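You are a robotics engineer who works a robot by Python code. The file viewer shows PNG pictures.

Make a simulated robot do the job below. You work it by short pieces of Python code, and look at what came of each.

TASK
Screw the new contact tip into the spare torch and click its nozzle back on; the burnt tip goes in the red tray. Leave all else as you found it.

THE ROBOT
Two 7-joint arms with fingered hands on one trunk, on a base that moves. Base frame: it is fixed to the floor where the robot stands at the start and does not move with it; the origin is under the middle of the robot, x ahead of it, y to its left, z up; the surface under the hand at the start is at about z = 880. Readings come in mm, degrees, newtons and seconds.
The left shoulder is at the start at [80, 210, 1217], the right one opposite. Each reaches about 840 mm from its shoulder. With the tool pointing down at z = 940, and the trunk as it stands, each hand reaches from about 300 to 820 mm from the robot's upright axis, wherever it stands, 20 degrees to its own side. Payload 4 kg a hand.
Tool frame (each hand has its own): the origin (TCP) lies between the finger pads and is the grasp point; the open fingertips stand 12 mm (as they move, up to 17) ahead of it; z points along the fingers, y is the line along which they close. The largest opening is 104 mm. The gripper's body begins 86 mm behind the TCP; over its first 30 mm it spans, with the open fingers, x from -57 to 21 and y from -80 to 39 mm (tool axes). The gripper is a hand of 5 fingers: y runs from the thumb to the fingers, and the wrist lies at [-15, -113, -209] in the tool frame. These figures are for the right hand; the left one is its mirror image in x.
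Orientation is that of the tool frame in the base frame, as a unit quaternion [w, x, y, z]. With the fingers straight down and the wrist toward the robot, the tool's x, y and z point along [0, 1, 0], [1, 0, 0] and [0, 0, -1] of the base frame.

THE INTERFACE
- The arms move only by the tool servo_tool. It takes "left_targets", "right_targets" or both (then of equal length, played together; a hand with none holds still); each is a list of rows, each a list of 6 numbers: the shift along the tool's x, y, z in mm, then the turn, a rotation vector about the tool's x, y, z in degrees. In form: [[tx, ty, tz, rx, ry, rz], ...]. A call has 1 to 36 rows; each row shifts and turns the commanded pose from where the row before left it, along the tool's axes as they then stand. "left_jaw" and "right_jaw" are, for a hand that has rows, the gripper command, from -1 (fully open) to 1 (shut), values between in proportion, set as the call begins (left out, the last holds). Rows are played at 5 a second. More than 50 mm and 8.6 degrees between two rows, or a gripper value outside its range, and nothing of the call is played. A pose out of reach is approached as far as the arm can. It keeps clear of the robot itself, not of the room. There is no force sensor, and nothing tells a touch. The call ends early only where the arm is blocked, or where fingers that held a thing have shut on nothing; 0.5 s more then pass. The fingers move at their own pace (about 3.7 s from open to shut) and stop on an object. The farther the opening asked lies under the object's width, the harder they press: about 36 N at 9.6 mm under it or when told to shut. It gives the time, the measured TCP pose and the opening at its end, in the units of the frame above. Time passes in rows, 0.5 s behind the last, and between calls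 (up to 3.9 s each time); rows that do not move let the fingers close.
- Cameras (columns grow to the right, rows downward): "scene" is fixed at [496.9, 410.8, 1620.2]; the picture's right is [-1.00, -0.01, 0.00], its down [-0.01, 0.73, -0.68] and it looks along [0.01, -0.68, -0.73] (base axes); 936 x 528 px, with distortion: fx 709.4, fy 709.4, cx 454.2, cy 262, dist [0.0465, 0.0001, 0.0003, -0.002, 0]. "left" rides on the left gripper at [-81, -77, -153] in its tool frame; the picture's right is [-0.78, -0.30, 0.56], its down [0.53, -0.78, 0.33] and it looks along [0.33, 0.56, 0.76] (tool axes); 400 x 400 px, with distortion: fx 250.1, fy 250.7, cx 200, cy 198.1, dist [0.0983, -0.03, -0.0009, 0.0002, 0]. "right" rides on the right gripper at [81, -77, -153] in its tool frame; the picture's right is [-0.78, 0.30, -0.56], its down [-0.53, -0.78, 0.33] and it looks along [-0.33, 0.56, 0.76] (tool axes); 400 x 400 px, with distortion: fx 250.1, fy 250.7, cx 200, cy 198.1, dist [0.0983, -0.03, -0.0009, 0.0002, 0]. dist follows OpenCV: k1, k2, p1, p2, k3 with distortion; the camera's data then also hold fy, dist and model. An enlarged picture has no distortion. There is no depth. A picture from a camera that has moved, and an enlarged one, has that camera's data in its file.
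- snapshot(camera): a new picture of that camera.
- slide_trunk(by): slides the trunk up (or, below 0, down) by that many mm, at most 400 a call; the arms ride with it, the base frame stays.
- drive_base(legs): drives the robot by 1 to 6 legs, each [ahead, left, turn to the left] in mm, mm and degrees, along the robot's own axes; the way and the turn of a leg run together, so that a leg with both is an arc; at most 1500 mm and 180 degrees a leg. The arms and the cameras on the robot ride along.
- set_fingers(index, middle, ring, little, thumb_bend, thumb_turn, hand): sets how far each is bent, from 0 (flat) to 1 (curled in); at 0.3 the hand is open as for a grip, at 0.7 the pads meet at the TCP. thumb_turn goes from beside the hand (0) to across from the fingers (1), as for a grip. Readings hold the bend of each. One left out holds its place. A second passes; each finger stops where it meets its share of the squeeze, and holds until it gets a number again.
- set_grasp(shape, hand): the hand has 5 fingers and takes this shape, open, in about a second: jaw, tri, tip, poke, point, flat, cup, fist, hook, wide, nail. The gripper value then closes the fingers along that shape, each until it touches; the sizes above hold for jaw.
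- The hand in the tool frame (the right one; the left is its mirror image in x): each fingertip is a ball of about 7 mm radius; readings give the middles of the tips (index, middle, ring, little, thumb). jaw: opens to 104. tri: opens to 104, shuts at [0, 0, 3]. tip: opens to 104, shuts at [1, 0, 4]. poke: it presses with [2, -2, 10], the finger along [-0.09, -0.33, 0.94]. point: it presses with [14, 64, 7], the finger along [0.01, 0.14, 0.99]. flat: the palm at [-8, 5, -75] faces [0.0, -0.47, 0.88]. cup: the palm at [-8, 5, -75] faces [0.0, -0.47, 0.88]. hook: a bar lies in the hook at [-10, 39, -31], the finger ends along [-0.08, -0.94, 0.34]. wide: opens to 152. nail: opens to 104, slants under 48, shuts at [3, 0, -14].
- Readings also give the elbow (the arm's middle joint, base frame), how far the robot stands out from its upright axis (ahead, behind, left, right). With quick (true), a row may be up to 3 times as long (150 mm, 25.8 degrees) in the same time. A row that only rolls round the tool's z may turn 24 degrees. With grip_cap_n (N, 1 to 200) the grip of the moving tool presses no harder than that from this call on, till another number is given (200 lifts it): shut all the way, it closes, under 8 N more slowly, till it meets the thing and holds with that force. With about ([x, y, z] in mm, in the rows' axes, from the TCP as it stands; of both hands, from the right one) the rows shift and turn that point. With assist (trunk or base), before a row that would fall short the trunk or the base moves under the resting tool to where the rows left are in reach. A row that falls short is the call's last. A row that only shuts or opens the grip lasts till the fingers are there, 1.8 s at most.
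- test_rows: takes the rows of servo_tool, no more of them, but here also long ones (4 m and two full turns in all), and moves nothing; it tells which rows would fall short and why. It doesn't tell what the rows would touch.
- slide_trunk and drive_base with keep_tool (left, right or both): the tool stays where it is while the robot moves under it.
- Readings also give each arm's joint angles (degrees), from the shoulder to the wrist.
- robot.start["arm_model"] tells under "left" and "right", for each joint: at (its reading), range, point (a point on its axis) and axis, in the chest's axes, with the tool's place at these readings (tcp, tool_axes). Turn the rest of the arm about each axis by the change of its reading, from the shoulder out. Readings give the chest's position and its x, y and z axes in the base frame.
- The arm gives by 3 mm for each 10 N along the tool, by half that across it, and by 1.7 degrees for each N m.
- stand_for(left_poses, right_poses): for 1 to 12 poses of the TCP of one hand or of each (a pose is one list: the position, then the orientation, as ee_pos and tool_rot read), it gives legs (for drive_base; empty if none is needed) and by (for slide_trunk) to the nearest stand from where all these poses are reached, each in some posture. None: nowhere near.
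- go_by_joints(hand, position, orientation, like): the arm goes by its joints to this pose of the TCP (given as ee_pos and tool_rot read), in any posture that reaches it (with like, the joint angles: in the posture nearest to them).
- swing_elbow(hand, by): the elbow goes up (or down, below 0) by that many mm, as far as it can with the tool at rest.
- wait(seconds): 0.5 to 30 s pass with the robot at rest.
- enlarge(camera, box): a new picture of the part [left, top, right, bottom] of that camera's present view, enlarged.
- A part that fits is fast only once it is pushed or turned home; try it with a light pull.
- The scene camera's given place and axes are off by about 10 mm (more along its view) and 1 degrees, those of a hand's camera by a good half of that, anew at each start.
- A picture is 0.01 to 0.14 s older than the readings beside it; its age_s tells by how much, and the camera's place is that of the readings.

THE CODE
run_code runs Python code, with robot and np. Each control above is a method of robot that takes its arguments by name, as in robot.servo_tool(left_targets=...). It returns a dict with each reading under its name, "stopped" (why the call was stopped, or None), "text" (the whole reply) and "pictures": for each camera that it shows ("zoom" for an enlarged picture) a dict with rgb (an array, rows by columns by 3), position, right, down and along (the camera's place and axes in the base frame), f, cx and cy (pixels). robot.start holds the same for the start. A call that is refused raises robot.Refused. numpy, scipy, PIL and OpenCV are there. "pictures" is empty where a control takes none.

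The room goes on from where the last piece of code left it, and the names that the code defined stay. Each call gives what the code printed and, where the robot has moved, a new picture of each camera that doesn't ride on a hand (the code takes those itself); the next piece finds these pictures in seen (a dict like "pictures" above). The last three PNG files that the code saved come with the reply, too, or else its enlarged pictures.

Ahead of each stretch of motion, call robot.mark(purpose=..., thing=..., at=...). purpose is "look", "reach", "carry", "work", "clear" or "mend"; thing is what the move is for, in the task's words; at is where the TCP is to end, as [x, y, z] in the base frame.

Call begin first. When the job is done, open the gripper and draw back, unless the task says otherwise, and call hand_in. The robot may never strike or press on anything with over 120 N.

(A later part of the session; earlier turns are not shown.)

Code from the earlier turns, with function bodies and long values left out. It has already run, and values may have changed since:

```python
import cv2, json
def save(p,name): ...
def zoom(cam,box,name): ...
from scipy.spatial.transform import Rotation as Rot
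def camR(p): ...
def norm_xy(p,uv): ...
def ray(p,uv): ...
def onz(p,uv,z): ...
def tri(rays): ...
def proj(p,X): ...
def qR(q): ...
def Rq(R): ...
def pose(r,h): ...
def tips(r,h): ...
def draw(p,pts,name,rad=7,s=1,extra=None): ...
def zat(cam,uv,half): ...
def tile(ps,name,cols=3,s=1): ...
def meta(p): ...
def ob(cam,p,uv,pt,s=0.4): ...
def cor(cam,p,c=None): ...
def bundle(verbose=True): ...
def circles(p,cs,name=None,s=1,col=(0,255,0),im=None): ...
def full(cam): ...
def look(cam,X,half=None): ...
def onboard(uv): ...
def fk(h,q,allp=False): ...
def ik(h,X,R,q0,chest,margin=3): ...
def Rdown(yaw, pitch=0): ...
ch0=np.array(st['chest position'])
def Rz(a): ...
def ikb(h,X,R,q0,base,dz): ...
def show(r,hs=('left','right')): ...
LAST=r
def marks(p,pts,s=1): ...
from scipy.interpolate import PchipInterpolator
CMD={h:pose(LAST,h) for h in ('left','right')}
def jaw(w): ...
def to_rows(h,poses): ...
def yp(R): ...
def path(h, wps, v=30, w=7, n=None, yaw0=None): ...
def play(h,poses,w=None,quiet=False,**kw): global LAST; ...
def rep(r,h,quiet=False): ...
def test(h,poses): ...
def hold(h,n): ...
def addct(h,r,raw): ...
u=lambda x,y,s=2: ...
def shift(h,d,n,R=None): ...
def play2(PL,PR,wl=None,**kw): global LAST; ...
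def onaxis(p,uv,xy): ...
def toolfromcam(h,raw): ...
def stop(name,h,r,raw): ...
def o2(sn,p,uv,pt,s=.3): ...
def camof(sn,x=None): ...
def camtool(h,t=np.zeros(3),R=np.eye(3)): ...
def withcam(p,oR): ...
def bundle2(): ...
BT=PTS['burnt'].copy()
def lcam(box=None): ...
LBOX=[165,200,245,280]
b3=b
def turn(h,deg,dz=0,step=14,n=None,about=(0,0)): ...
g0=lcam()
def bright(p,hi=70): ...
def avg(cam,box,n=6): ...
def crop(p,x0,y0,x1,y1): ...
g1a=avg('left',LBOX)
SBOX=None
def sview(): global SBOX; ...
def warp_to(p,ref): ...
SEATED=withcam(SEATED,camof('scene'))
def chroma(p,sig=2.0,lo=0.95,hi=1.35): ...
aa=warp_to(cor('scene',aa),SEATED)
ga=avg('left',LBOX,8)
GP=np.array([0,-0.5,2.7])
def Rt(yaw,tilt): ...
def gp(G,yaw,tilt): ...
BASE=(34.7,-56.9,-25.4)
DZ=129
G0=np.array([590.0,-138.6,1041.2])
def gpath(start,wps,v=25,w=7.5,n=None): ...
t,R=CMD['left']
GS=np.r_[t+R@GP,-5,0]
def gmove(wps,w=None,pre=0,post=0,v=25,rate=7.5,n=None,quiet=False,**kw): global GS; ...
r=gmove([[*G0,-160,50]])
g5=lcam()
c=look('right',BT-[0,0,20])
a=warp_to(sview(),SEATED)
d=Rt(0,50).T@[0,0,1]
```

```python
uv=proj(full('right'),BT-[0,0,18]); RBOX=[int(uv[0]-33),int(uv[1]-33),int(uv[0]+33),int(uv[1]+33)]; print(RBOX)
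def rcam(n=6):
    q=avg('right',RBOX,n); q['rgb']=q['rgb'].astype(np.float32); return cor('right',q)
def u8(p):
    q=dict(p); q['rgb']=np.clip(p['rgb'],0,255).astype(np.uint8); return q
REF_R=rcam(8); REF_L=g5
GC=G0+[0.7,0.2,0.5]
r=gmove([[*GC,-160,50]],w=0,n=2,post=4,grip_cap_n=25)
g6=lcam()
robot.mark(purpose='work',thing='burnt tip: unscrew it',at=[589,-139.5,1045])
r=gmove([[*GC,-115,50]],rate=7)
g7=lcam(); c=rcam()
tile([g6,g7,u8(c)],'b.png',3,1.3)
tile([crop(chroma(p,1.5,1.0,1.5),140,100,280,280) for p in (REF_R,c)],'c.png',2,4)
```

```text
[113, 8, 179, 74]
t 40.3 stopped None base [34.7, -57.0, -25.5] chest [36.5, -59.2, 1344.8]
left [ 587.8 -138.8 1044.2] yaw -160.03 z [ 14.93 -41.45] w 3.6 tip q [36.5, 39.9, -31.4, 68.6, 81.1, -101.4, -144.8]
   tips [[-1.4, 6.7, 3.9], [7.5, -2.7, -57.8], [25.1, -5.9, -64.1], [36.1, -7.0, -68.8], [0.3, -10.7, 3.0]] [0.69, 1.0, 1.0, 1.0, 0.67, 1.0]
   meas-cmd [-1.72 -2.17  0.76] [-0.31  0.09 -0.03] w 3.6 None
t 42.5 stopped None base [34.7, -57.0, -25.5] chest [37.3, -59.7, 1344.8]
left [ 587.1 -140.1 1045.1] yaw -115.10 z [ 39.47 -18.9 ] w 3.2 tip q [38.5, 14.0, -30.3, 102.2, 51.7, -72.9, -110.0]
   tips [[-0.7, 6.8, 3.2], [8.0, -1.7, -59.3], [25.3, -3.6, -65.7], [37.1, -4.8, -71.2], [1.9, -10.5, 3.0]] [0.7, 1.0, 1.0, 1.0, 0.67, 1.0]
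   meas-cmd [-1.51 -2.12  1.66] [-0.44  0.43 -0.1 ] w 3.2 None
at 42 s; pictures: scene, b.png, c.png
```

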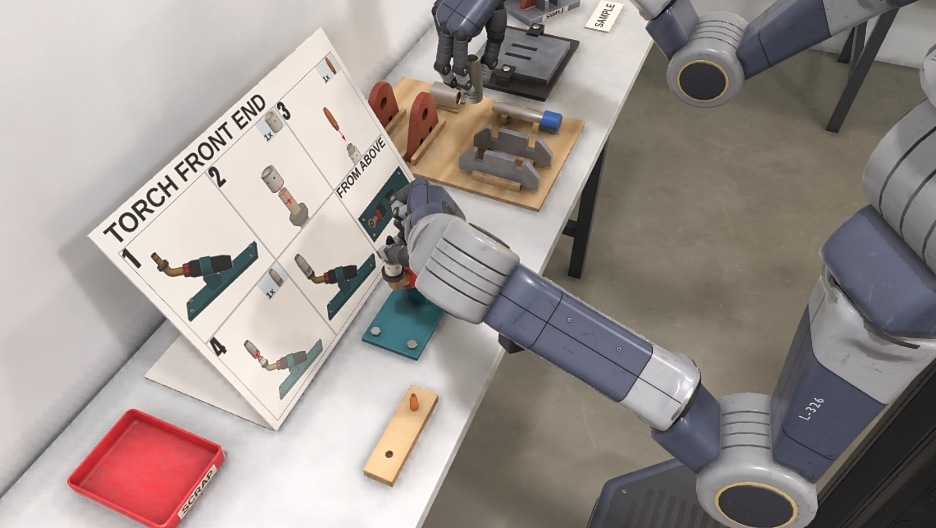

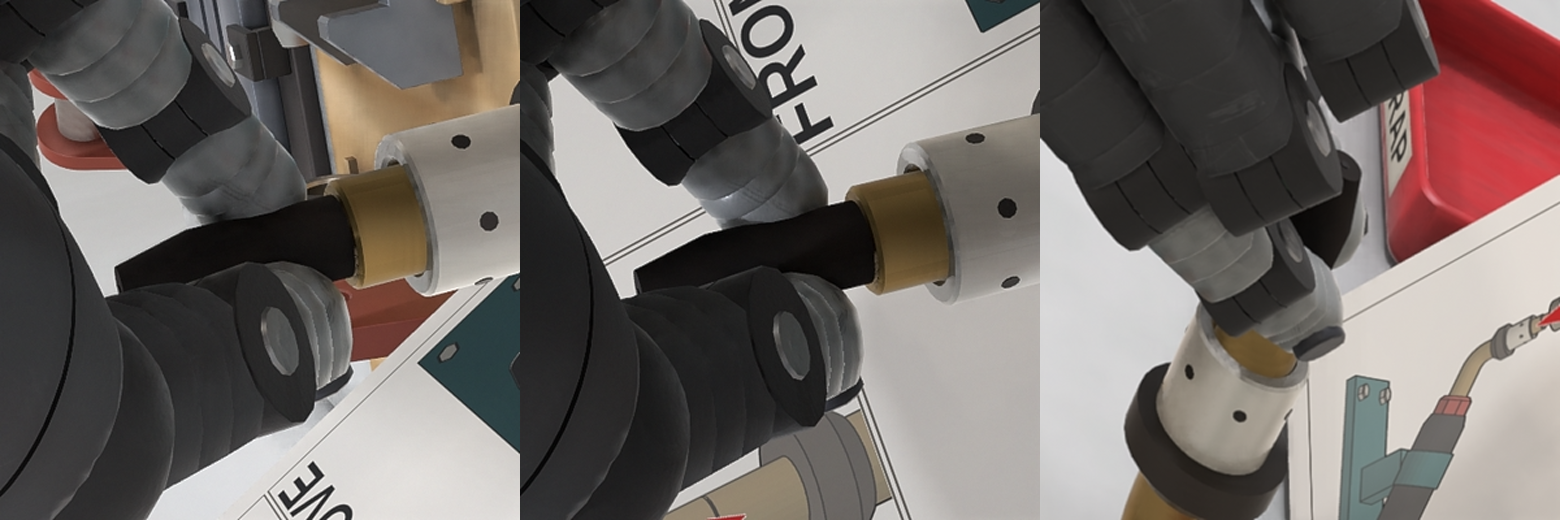

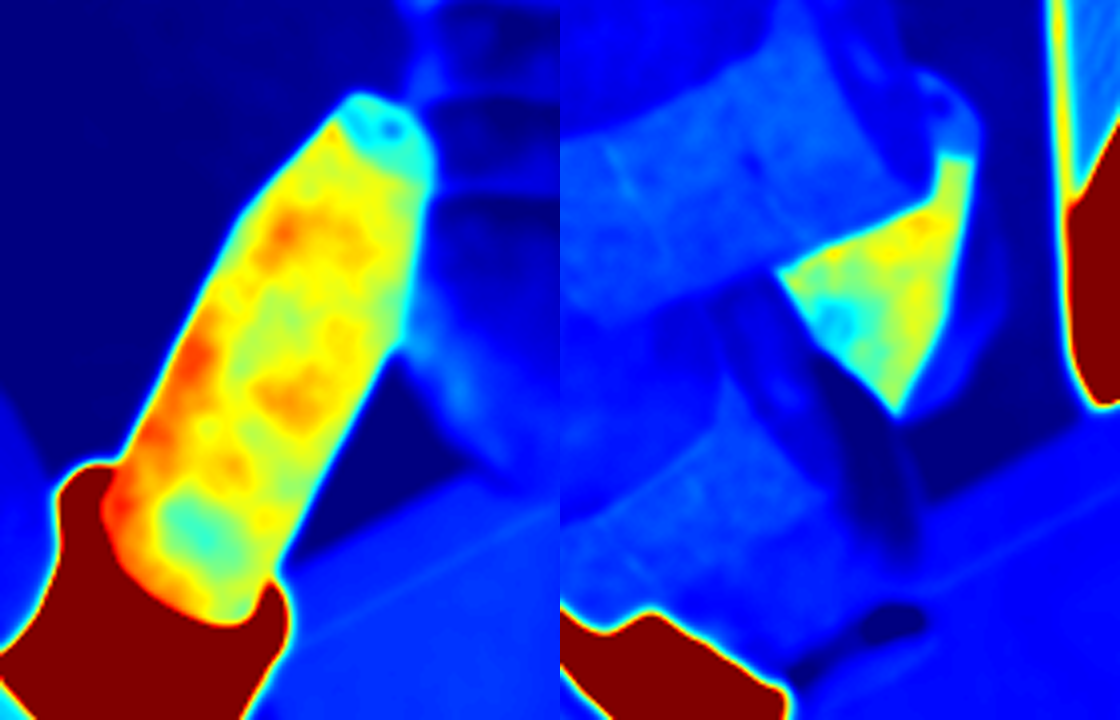

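```python
r=gmove([[*(GC+[0,0,0.5]),-20,50]],rate=7.5)
g8=lcam(); c=rcam(); a=warp_to(sview(),SEATED)
def upright(p,tilt=50,s=20,zr=(-24,24),xr=(-12,12),G=GP):
    # resample the left picture on a vertical plane through the pinch, facing the camera
    up=Rt(0,tilt).T@[0,0,1.]; v=G-p['position']; side=np.cross(v,up); side/=np.linalg.norm(side)
    xs=np.arange(xr[0],xr[1],1/s); zs=np.arange(zr[1],zr[0],-1/s)
    X=G+xs[None,:,None]*side+zs[:,None,None]*up; C=(X-p['position'])@camR(p)
    im=cv2.remap(p['rgb'].astype(np.float32),(p['cx']+p['f']*C[...,0]/C[...,2]).astype(np.float32),(p['cy']+p['f']*C[...,1]/C[...,2]).astype(np.float32),cv2.INTER_CUBIC)
    im=np.clip(im,0,255).astype(np.uint8)
    for z in range(zr[0],zr[1]):
        y=int(round((zr[1]-z)*s)); cv2.line(im,(0,y),(20 if z%5==0 else 8,y),(0,255,0),1)
        if z%5==0: cv2.putText(im,str(z),(22,y+4),0,.45,(0,255,0),1)
    cv2.drawMarker(im,(int(-xr[0]*s),int(zr[1]*s)),(0,255,0),cv2.MARKER_CROSS,11,1)
    return {'rgb':im}
tile([upright(p,s=16) for p in (g5,g6,g7,g8)],'b.png',4)
tile([u8(c)],'c.png',1,2); save(a,'a.png')
```

```text
t 45.8 stopped None base [34.7, -56.9, -25.5] chest [37.7, -57.9, 1345.6]
left [ 588.8 -141.2 1045.5] yaw -19.84 z [14.99 41.15] w 3.1 tip q [-7.5, 34.6, -35.4, 78.5, -41.2, -102.3, 15.0]
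   tips [[-0.7, 8.4, 3.8], [8.0, -1.7, -59.3], [25.3, -3.6, -65.7], [37.1, -4.8, -71.2], [-1.1, -9.7, 2.8]] [0.69, 1.0, 1.0, 1.0, 0.67, 1.0]
   meas-cmd [-1.66 -0.69  1.56] [-0.21 -0.14  0.16] w 3.1 None
at 46 s; pictures: scene, b.png, c.png, a.png
```

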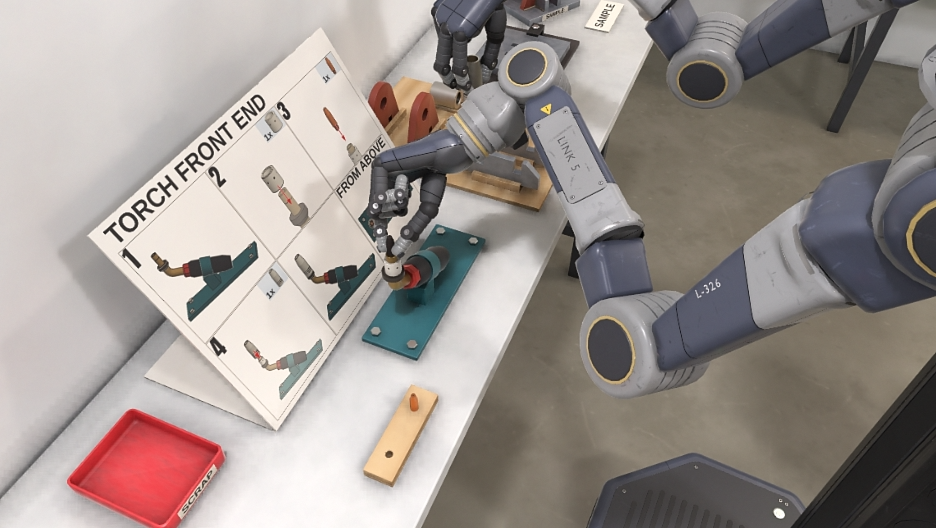

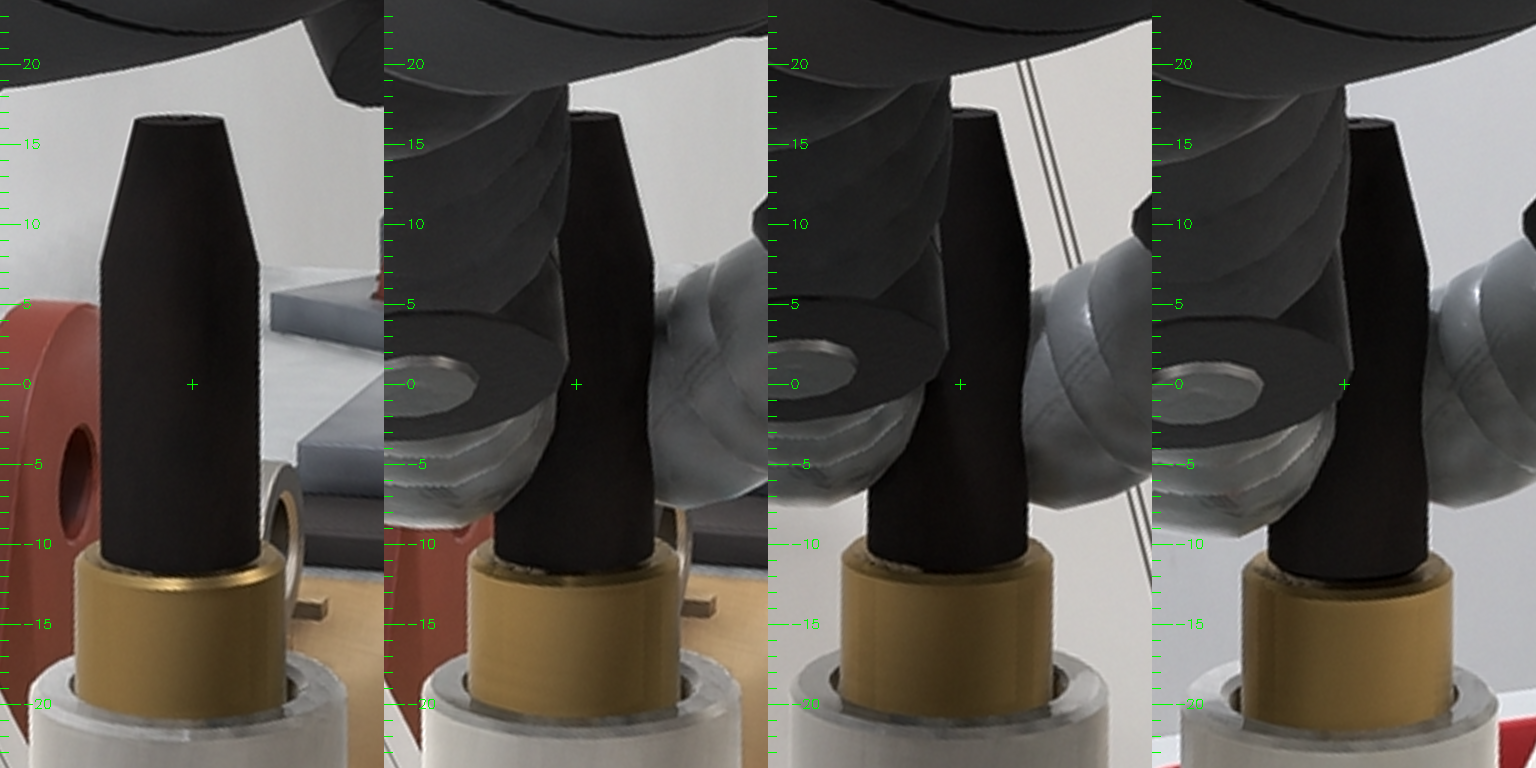

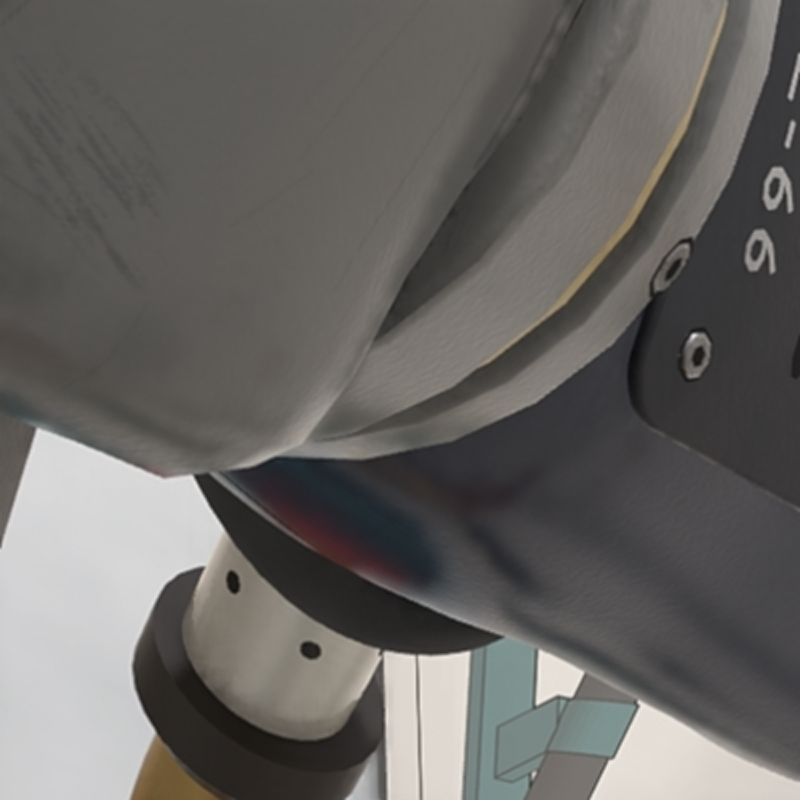

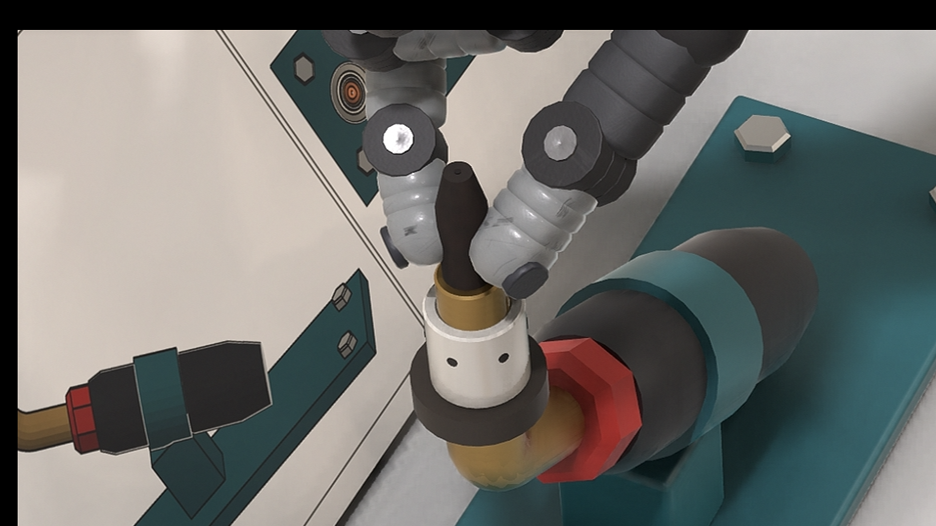

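```python
def topedge(p):
    g=p['rgb'].astype(float).mean(2)[140:176,454:463].mean(1); lo=g[-6:-3].mean(); i=np.where(g>lo+40)[0].max(); hi=g[i-2]
    i=np.where(g>(hi+lo)/2)[0].max(); return 140+i+(g[i]-(hi+lo)/2)/(g[i]-g[i+1])
PXMM=(proj(SEATED,BT)-proj(SEATED,BT+[0,0,1]))[1]
print(topedge(SEATED),topedge(a),PXMM,'rise',(topedge(SEATED)-topedge(a))/PXMM)
GP0=GP.copy()
G1=np.array([590.2,-138.6,1042.2])
r=gmove([[*G1,-125,0]],w=26,pre=2)
g9=lcam()
def roll(deg,dz=0,step=16,w=None,pre=0,post=0,dxy=(0,0),**kw):
    # pure roll rows round the tool's z; any shift is made in the leading rows
    global GS
    P=[]; t,R=CMD['left']
    if pre: P=shift('left',[dxy[0],dxy[1],0],1); P+=[P[-1]]*(pre-1); t=P[-1][0]
    if dz: t=t+[0,0,dz]; P.append((t,R))
    n=int(np.ceil(abs(deg)/step+2)); wt=np.minimum(np.minimum(np.arange(1,n+1),np.arange(n,0,-1))/3,1)
    P+=[(t,Rz(deg*k)@R) for k in np.cumsum(wt)/wt.sum()]; P+=[P[-1]]*post
    tx=test('left',P)
    if not tx.startswith('every row'): print(tx); raise Exception('not in reach')
    r=play('left',P,w=w,**kw); t,R=CMD['left']; GS=np.r_[t+R@GP,GS[3]+deg,0]; return r
draw(marks(g9,[GP+[0,0,-16],GP,GP+[0,0,11.7]]),r['left_fingertips'],'b.png',s=2)
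print(test('left',turn('left',200,step=16)))
```

```text
162.69128039286142 160.99151291512916 3.7598140827132056 rise 0.4520881725368834
t 51.0 stopped None base [34.7, -56.9, -25.5] chest [36.8, -58.5, 1344.6]
left [ 589.1 -140.  1047.3] yaw -125.17 z [-0.07 -0.22] w 28.8 tip q [19.9, 52.2, -25.6, 60.0, 60.2, -108.1, -84.1]
   tips [[-0.5, 20.9, 3.7], [9.2, -3.5, -47.9], [25.0, -8.1, -55.3], [36.6, -8.5, -62.5], [-0.1, -20.9, 2.9]] [0.59, 0.93, 0.95, 0.96, 0.59, 1.0]
   meas-cmd [-0.81 -0.99  2.4 ] [-0.22  0.07 -0.17] w 28.8 None
every row is in reach
left fingertips at the last pose, as now bent (base frame): [[595.0, -120.0, 1043.0], [579.0, -141.0, 1095.0], [563.0, -140.0, 1102.0], [552.0, -138.0, 1109.0], [583.0, -160.0, 1044.0]]
at 51 s; pictures: scene, b.png
```

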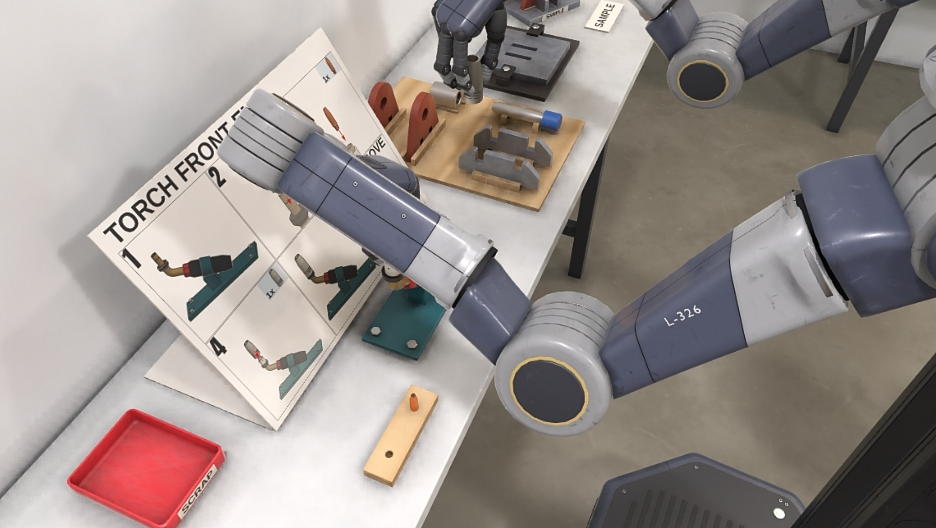

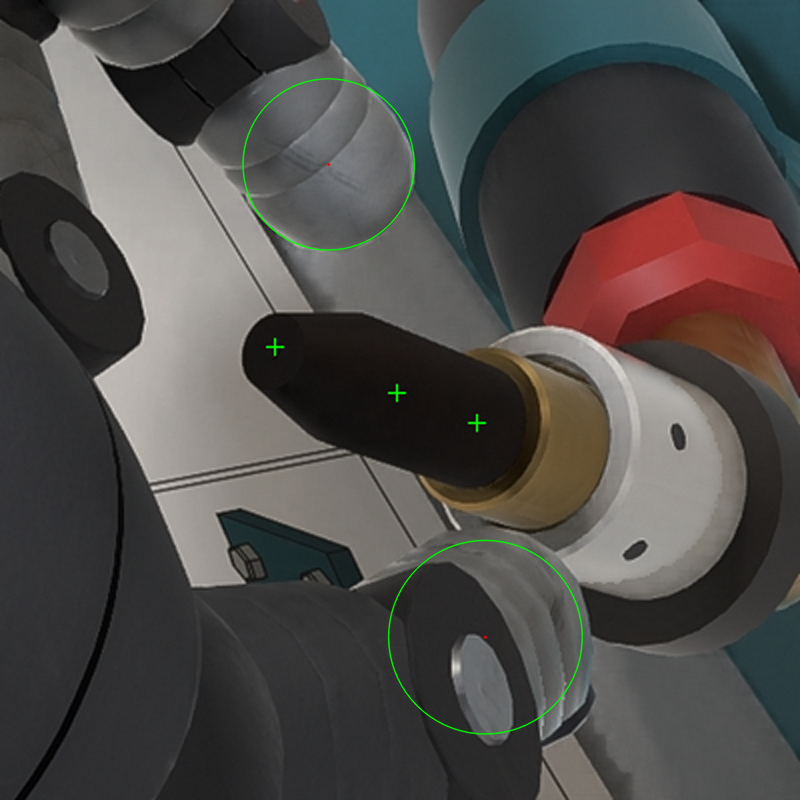

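```python
def skew(r):
    T=np.array(r['left_fingertips']); d=T[0]-T[4]; return np.degrees(np.arctan2(d[0],d[1]))
r=play('left',hold('left',1),w=0,grip_cap_n=10); print('skew',skew(r))
r=roll(64,dz=1.0); print('skew',skew(r)); g10=lcam()
if abs(skew(r))<22:
    r=roll(136); print('skew',skew(r))
g11=lcam(); c=rcam(); a=warp_to(sview(),SEATED)
tile([g10,g11,u8(c)],'b.png',3,1.3); save(a,'a.png')
```

```text
t 52.9 stopped None base [34.7, -56.9, -25.5] chest [36.8, -58.3, 1344.6]
left [ 589.3 -139.8 1047.1] yaw -125.02 z [-0.07 -0.22] w 6.9 tip q [20.0, 52.1, -25.5, 60.1, 60.1, -108.0, -84.0]
   tips [[-0.8, 9.1, 3.7], [8.6, -4.2, -52.0], [24.8, -6.8, -60.5], [35.8, -7.1, -65.8], [0.4, -11.3, 2.5]] [0.69, 0.96, 0.98, 0.99, 0.67, 1.0]
   meas-cmd [-0.61 -0.79  2.2 ] [-0.22  0.07 -0.02] w 6.9 None
skew -3.3664606634298018
t 54.8 stopped None base [34.7, -57.0, -25.5] chest [36.4, -58.7, 1344.6]
left [ 589.6 -140.2 1047.1] yaw -60.93 z [-0.14 -0.39] w 6.9 tip q [20.7, 31.4, -21.0, 93.4, 31.3, -89.3, -25.9]
   tips [[-0.8, 9.1, 3.7], [7.8, -2.6, -58.1], [25.0, -5.0, -64.5], [37.5, -5.4, -69.3], [1.0, -10.9, 3.1]] [0.69, 1.0, 1.0, 1.0, 0.67, 1.0]
   meas-cmd [-0.31 -1.19  1.2 ] [-0.39  0.14  0.07] w 6.9 None
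skew -5.142764557884242
t 57.8 stopped None base [34.7, -56.9, -25.5] chest [36.1, -58.8, 1344.4]
left [ 588.3 -139.7 1047.9] yaw 75.18 z [ 0.11 -0.01] w 7.6 tip q [-33.4, 51.7, 27.6, 61.9, -62.0, -115.6, 93.0]
   tips [[-0.4, 9.9, 3.9], [7.5, -1.6, -58.6], [25.0, -5.0, -64.5], [37.5, -5.4, -69.3], [-1.0, -10.2, 1.9]] [0.67, 1.0, 1.0, 1.0, 0.67, 1.0]
   meas-cmd [-1.61 -0.69  2.  ] [-0.01 -0.11  0.18] w 7.6 None
skew 1.7098140441415308
at 58 s; pictures: scene, b.png, a.png
```

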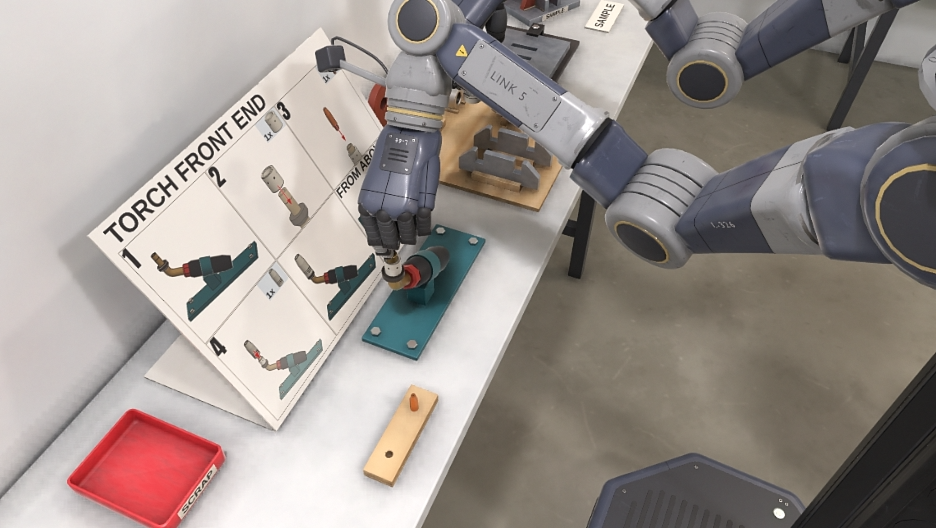

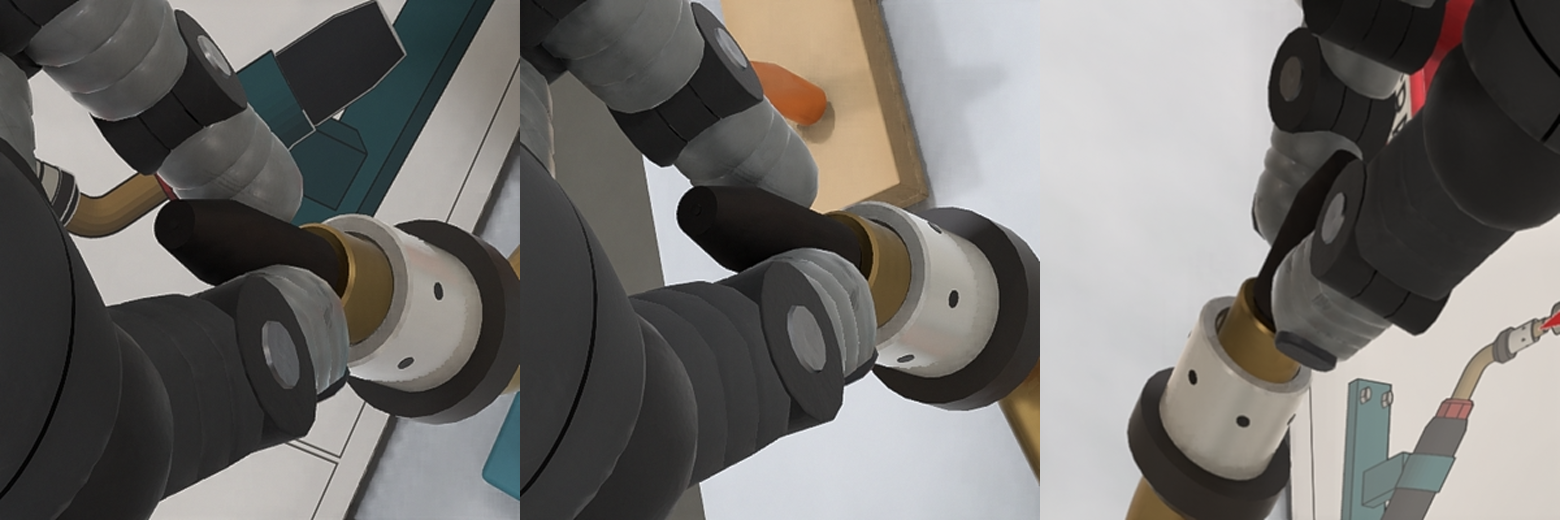

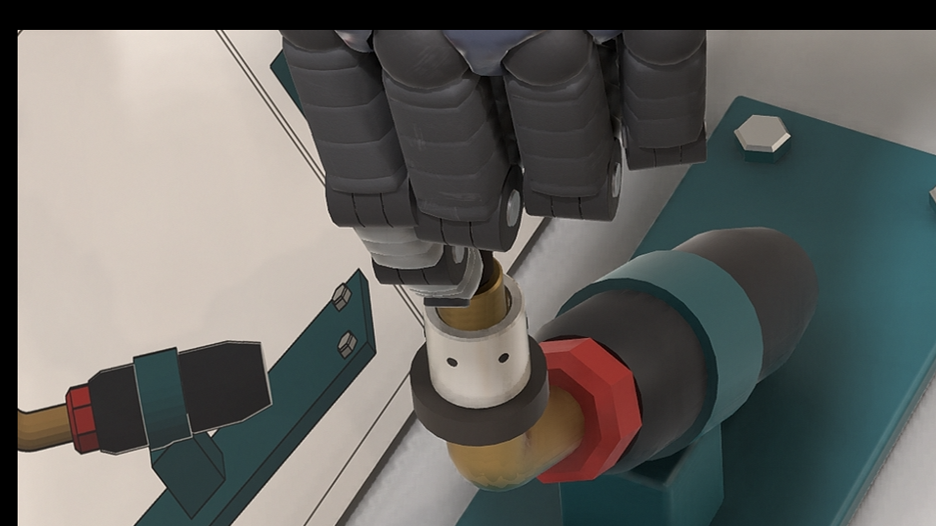

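```python
def match(ref,p,box,search=30):
    x0,y0,x1,y1=box; A=ref['rgb'].astype(np.float32)[y0:y1,x0:x1]; X0=max(x0-search,0);Y0=max(y0-search,0)
    Bm=p['rgb'].astype(np.float32)[Y0:y1+search,X0:x1+search]
    m=cv2.matchTemplate(Bm,A,cv2.TM_CCOEFF_NORMED); j,i=np.unravel_index(m.argmax(),m.shape)
    sub=lambda a,b,c_: 0.5*(a-c_)/(a-2*b+c_)
    dx=sub(*m[j,i-1:i+2]) if 0<i<m.shape[1]-1 else 0; dy=sub(*m[j-1:j+2,i]) if 0<j<m.shape[0]-1 else 0
    return np.array([X0+i+dx-x0,Y0+j+dy-y0]),round(float(m.max()),2)
print('px per mm',proj(g11,GP+[0,0,-17])-proj(g11,GP+[0,0,-16]),proj(g11,GP+[0,0,20])-proj(g11,GP+[0,0,21]))
def pulltest(g,dz=2.5):
    r=play('left',shift('left',[0,0,dz],1),quiet=True); GS[2]+=dz; g2=lcam()
    a_,_=match(g,g2,(118,138,165,185)); b_,_=match(g,g2,(280,170,350,260))
    print('tip moved',a_,'holder moved',b_); return g2,a_,b_
g12,_,_=pulltest(g11); c2=rcam()
tile([g11,g12,u8(c),u8(c2)],'b.png',2,1.3)
```

```text
px per mm [-4.09 -1.53] [-3.06 -1.14]
   meas-cmd [-2.01 -0.59 -0.9 ] [0.03 0.23 0.07] w 6.8 None
tip moved [3.22 3.15] holder moved [2.66 2.12]
at 58 s; pictures: scene, b.png
```

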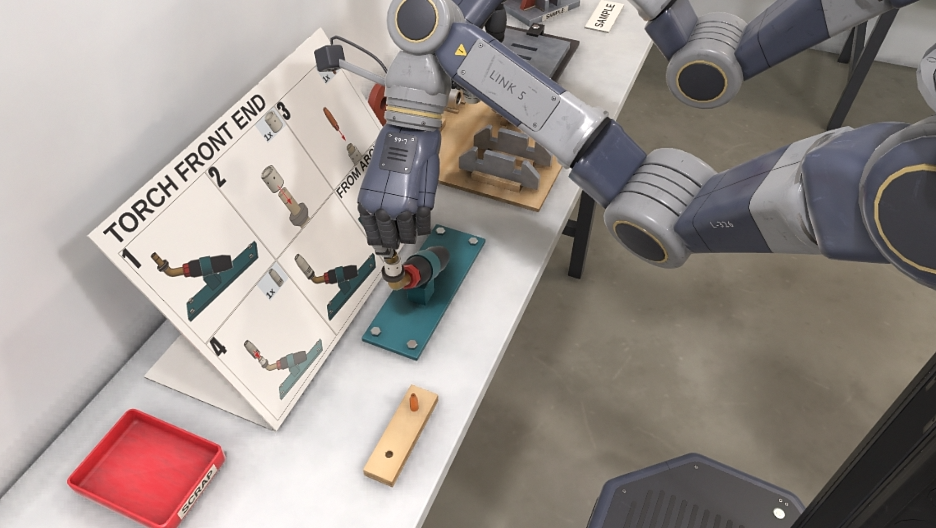

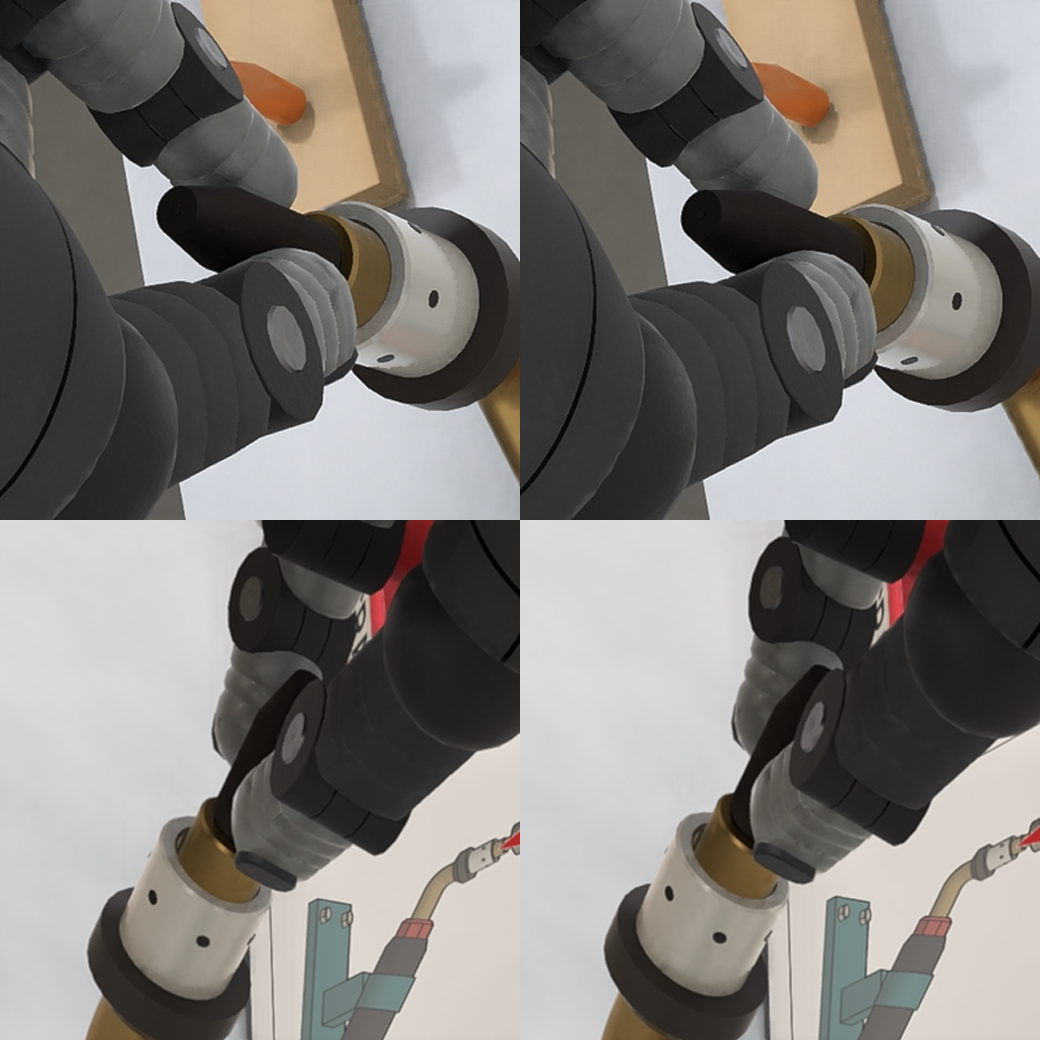

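```python
def unscrew_cycle(zg,y0=-130,y1=75,pre=2.5):
    global GS
    t,R=CMD['left']; t2=t+[0,0,zg-GS[2]]
    P=[(t2,R),(t2,R)]; CMD['left']=(t2,R); P+=turn('left',y0-GS[3],step=20); CMD['left']=(t,R)
    assert test('left',P).startswith('every row')
    r=play('left',P,w=26,quiet=True); t,R=CMD['left']; GS=np.r_[t+R@GP,y0,0]
    go=lcam(); co=rcam(2)
    r=play('left',hold('left',1),w=0,grip_cap_n=10,quiet=True); g=lcam()
    r=roll(y1-y0,dz=pre,step=16); print('skew',skew(r)); g2=lcam(); c=rcam(2)
    return go,co,g,g2,c
go,co,g,g2,c=unscrew_cycle(1043.0)
tile([go,g,g2,u8(co),u8(c)],'b.png',3,1.3)
```

```text
meas-cmd [-1.51 -0.89  1.6 ] [-0.25 -0.03 -0.5 ] w 28.9 None
   meas-cmd [-1.01 -1.59  1.8 ] [-0.25 -0.03 -0.24] w 8.7 None
t 67.4 stopped None base [34.7, -56.9, -25.5] chest [37.4, -58.2, 1345.2]
left [ 588.6 -139.7 1049.8] yaw 75.07 z [ 0.21 -0.14] w 4.7 tip q [-33.6, 51.7, 27.8, 62.4, -62.3, -115.7, 92.5]
   tips [[-1.3, 9.5, 4.3], [8.8, -3.0, -57.2], [24.6, -5.3, -64.9], [36.8, -4.5, -69.8], [-0.6, -10.2, 2.5]] [0.67, 1.0, 1.0, 1.0, 0.68, 1.0]
   meas-cmd [-1.31 -0.69  1.6 ] [-0.14 -0.21  0.07] w 4.7 None
skew -2.035034456859893
at 67 s; pictures: scene, b.png
```

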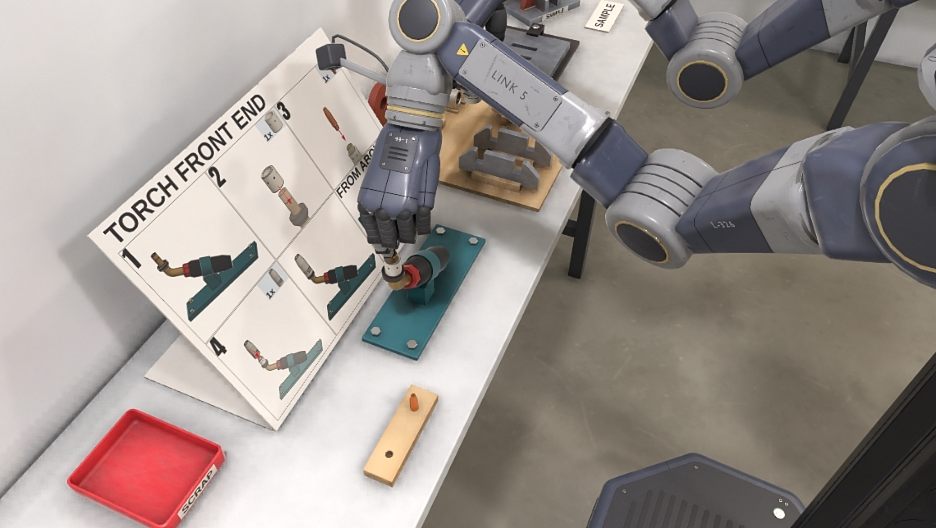

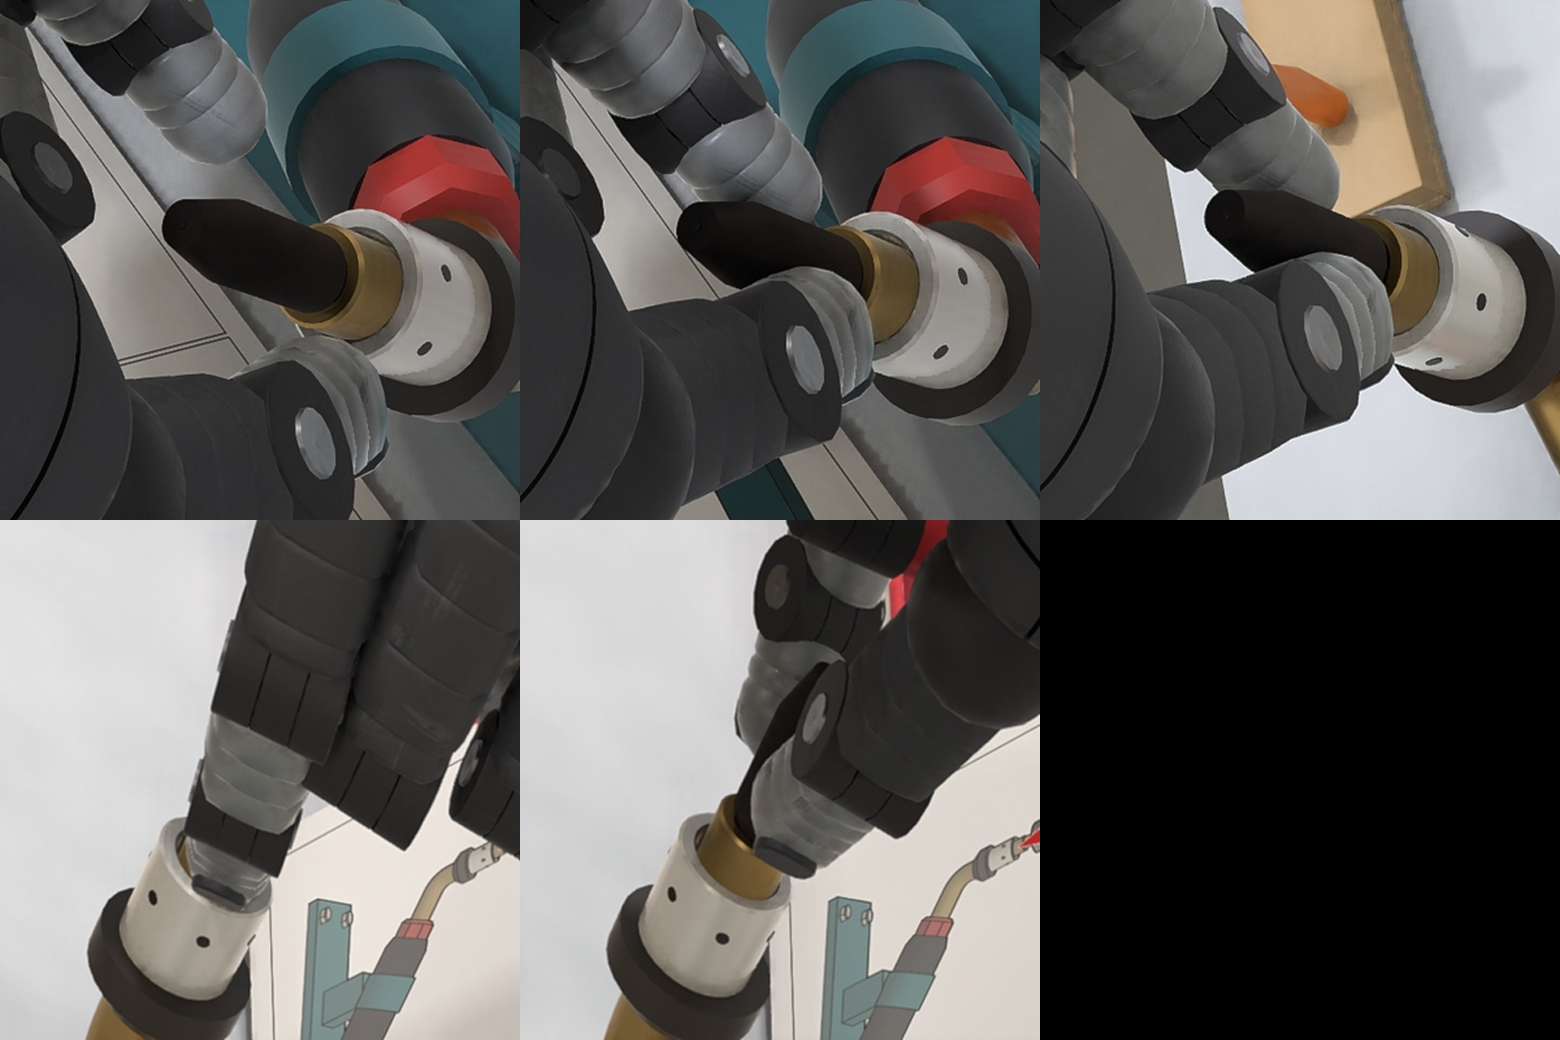

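```python
def rise(gref,g):
    a_,qa=match(gref,g,(118,138,165,185)); b_,qb=match(gref,g,(280,170,350,260))
    v=np.array([-4.09,-1.53]); d=a_-b_*1.25; return round(float(d@v/(v@v)),2),a_,b_,qa,qb
print('stroke 2',rise(g9,go)); print('stroke 3',rise(g11,g2))
g13=g2
```

```text
stroke 2 (0.65, array([ 3.5 , -3.36]), array([ 5.42, -3.21]), 0.92, 0.9)
stroke 3 (0.4, array([5.89, 2.99]), array([6.04, 2.83]), 0.98, 0.99)
at 67 s; pictures: none, as the robot has not moved
```

```python
g14,a_,b_=pulltest(g13); print(rise(g13,g14))
ims=[g13,g14]
if rise(g13,g14)[0]<1.0:
    go,co,g,g2,c=unscrew_cycle(1043.6,pre=0.8)
    print('since g9',rise(g9,go)); print('since g11',rise(g11,g2))
    g15,a_,b_=pulltest(g2); print(rise(g2,g15)); ims+=[go,g2,g15,u8(rcam(2))]
tile(ims,'b.png',3,1.3)
```

```text
meas-cmd [-1.01 -0.59 -0.5 ] [-0.11  0.01 -0.06] w 4.5 None
tip moved [1.68 2.7 ] holder moved [1.57 2.46]
(0.09, array([1.68, 2.7 ]), array([1.57, 2.46]), 0.99, 0.98)
   meas-cmd [-0.31 -1.19  2.1 ] [-0.04 -0.11  0.01] w 27.7 None
   meas-cmd [ 0.19 -0.79  2.  ] [-0.11  0.04 -0.13] w 6.4 None
t 77.2 stopped None base [34.7, -56.9, -25.5] chest [35.8, -59.9, 1345.7]
left [ 588.6 -139.9 1048.9] yaw 74.83 z [ 0.1  -0.13] w 6.5 tip q [-33.2, 51.6, 27.4, 62.2, -61.8, -115.5, 92.6]
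   tips [[-0.6, 8.3, 3.6], [7.7, -1.7, -58.4], [25.8, -5.3, -66.1], [36.4, -4.4, -70.3], [0.7, -10.6, 3.7]] [0.68, 1.0, 1.0, 1.0, 0.68, 1.0]
   meas-cmd [-1.31 -0.89  1.8 ] [-0.13 -0.1  -0.17] w 6.5 None
skew -3.9347820563694444
since g9 (1.03, array([-4.76, -2.9 ]), array([-0.01, -2.24]), 0.9, 0.9)
since g11 (1.2, array([-1.03,  4.91]), array([3.06, 5.49]), 0.98, 0.98)
   meas-cmd [-1.21 -0.99 -0.3 ] [-0.1   0.13 -0.29] w 6.5 None
tip moved [0.86 0.66] holder moved [0.72 0.41]
(-0.0, array([0.86, 0.66]), array([0.72, 0.41]), 0.99, 0.99)
at 78 s; pictures: scene, b.png
```

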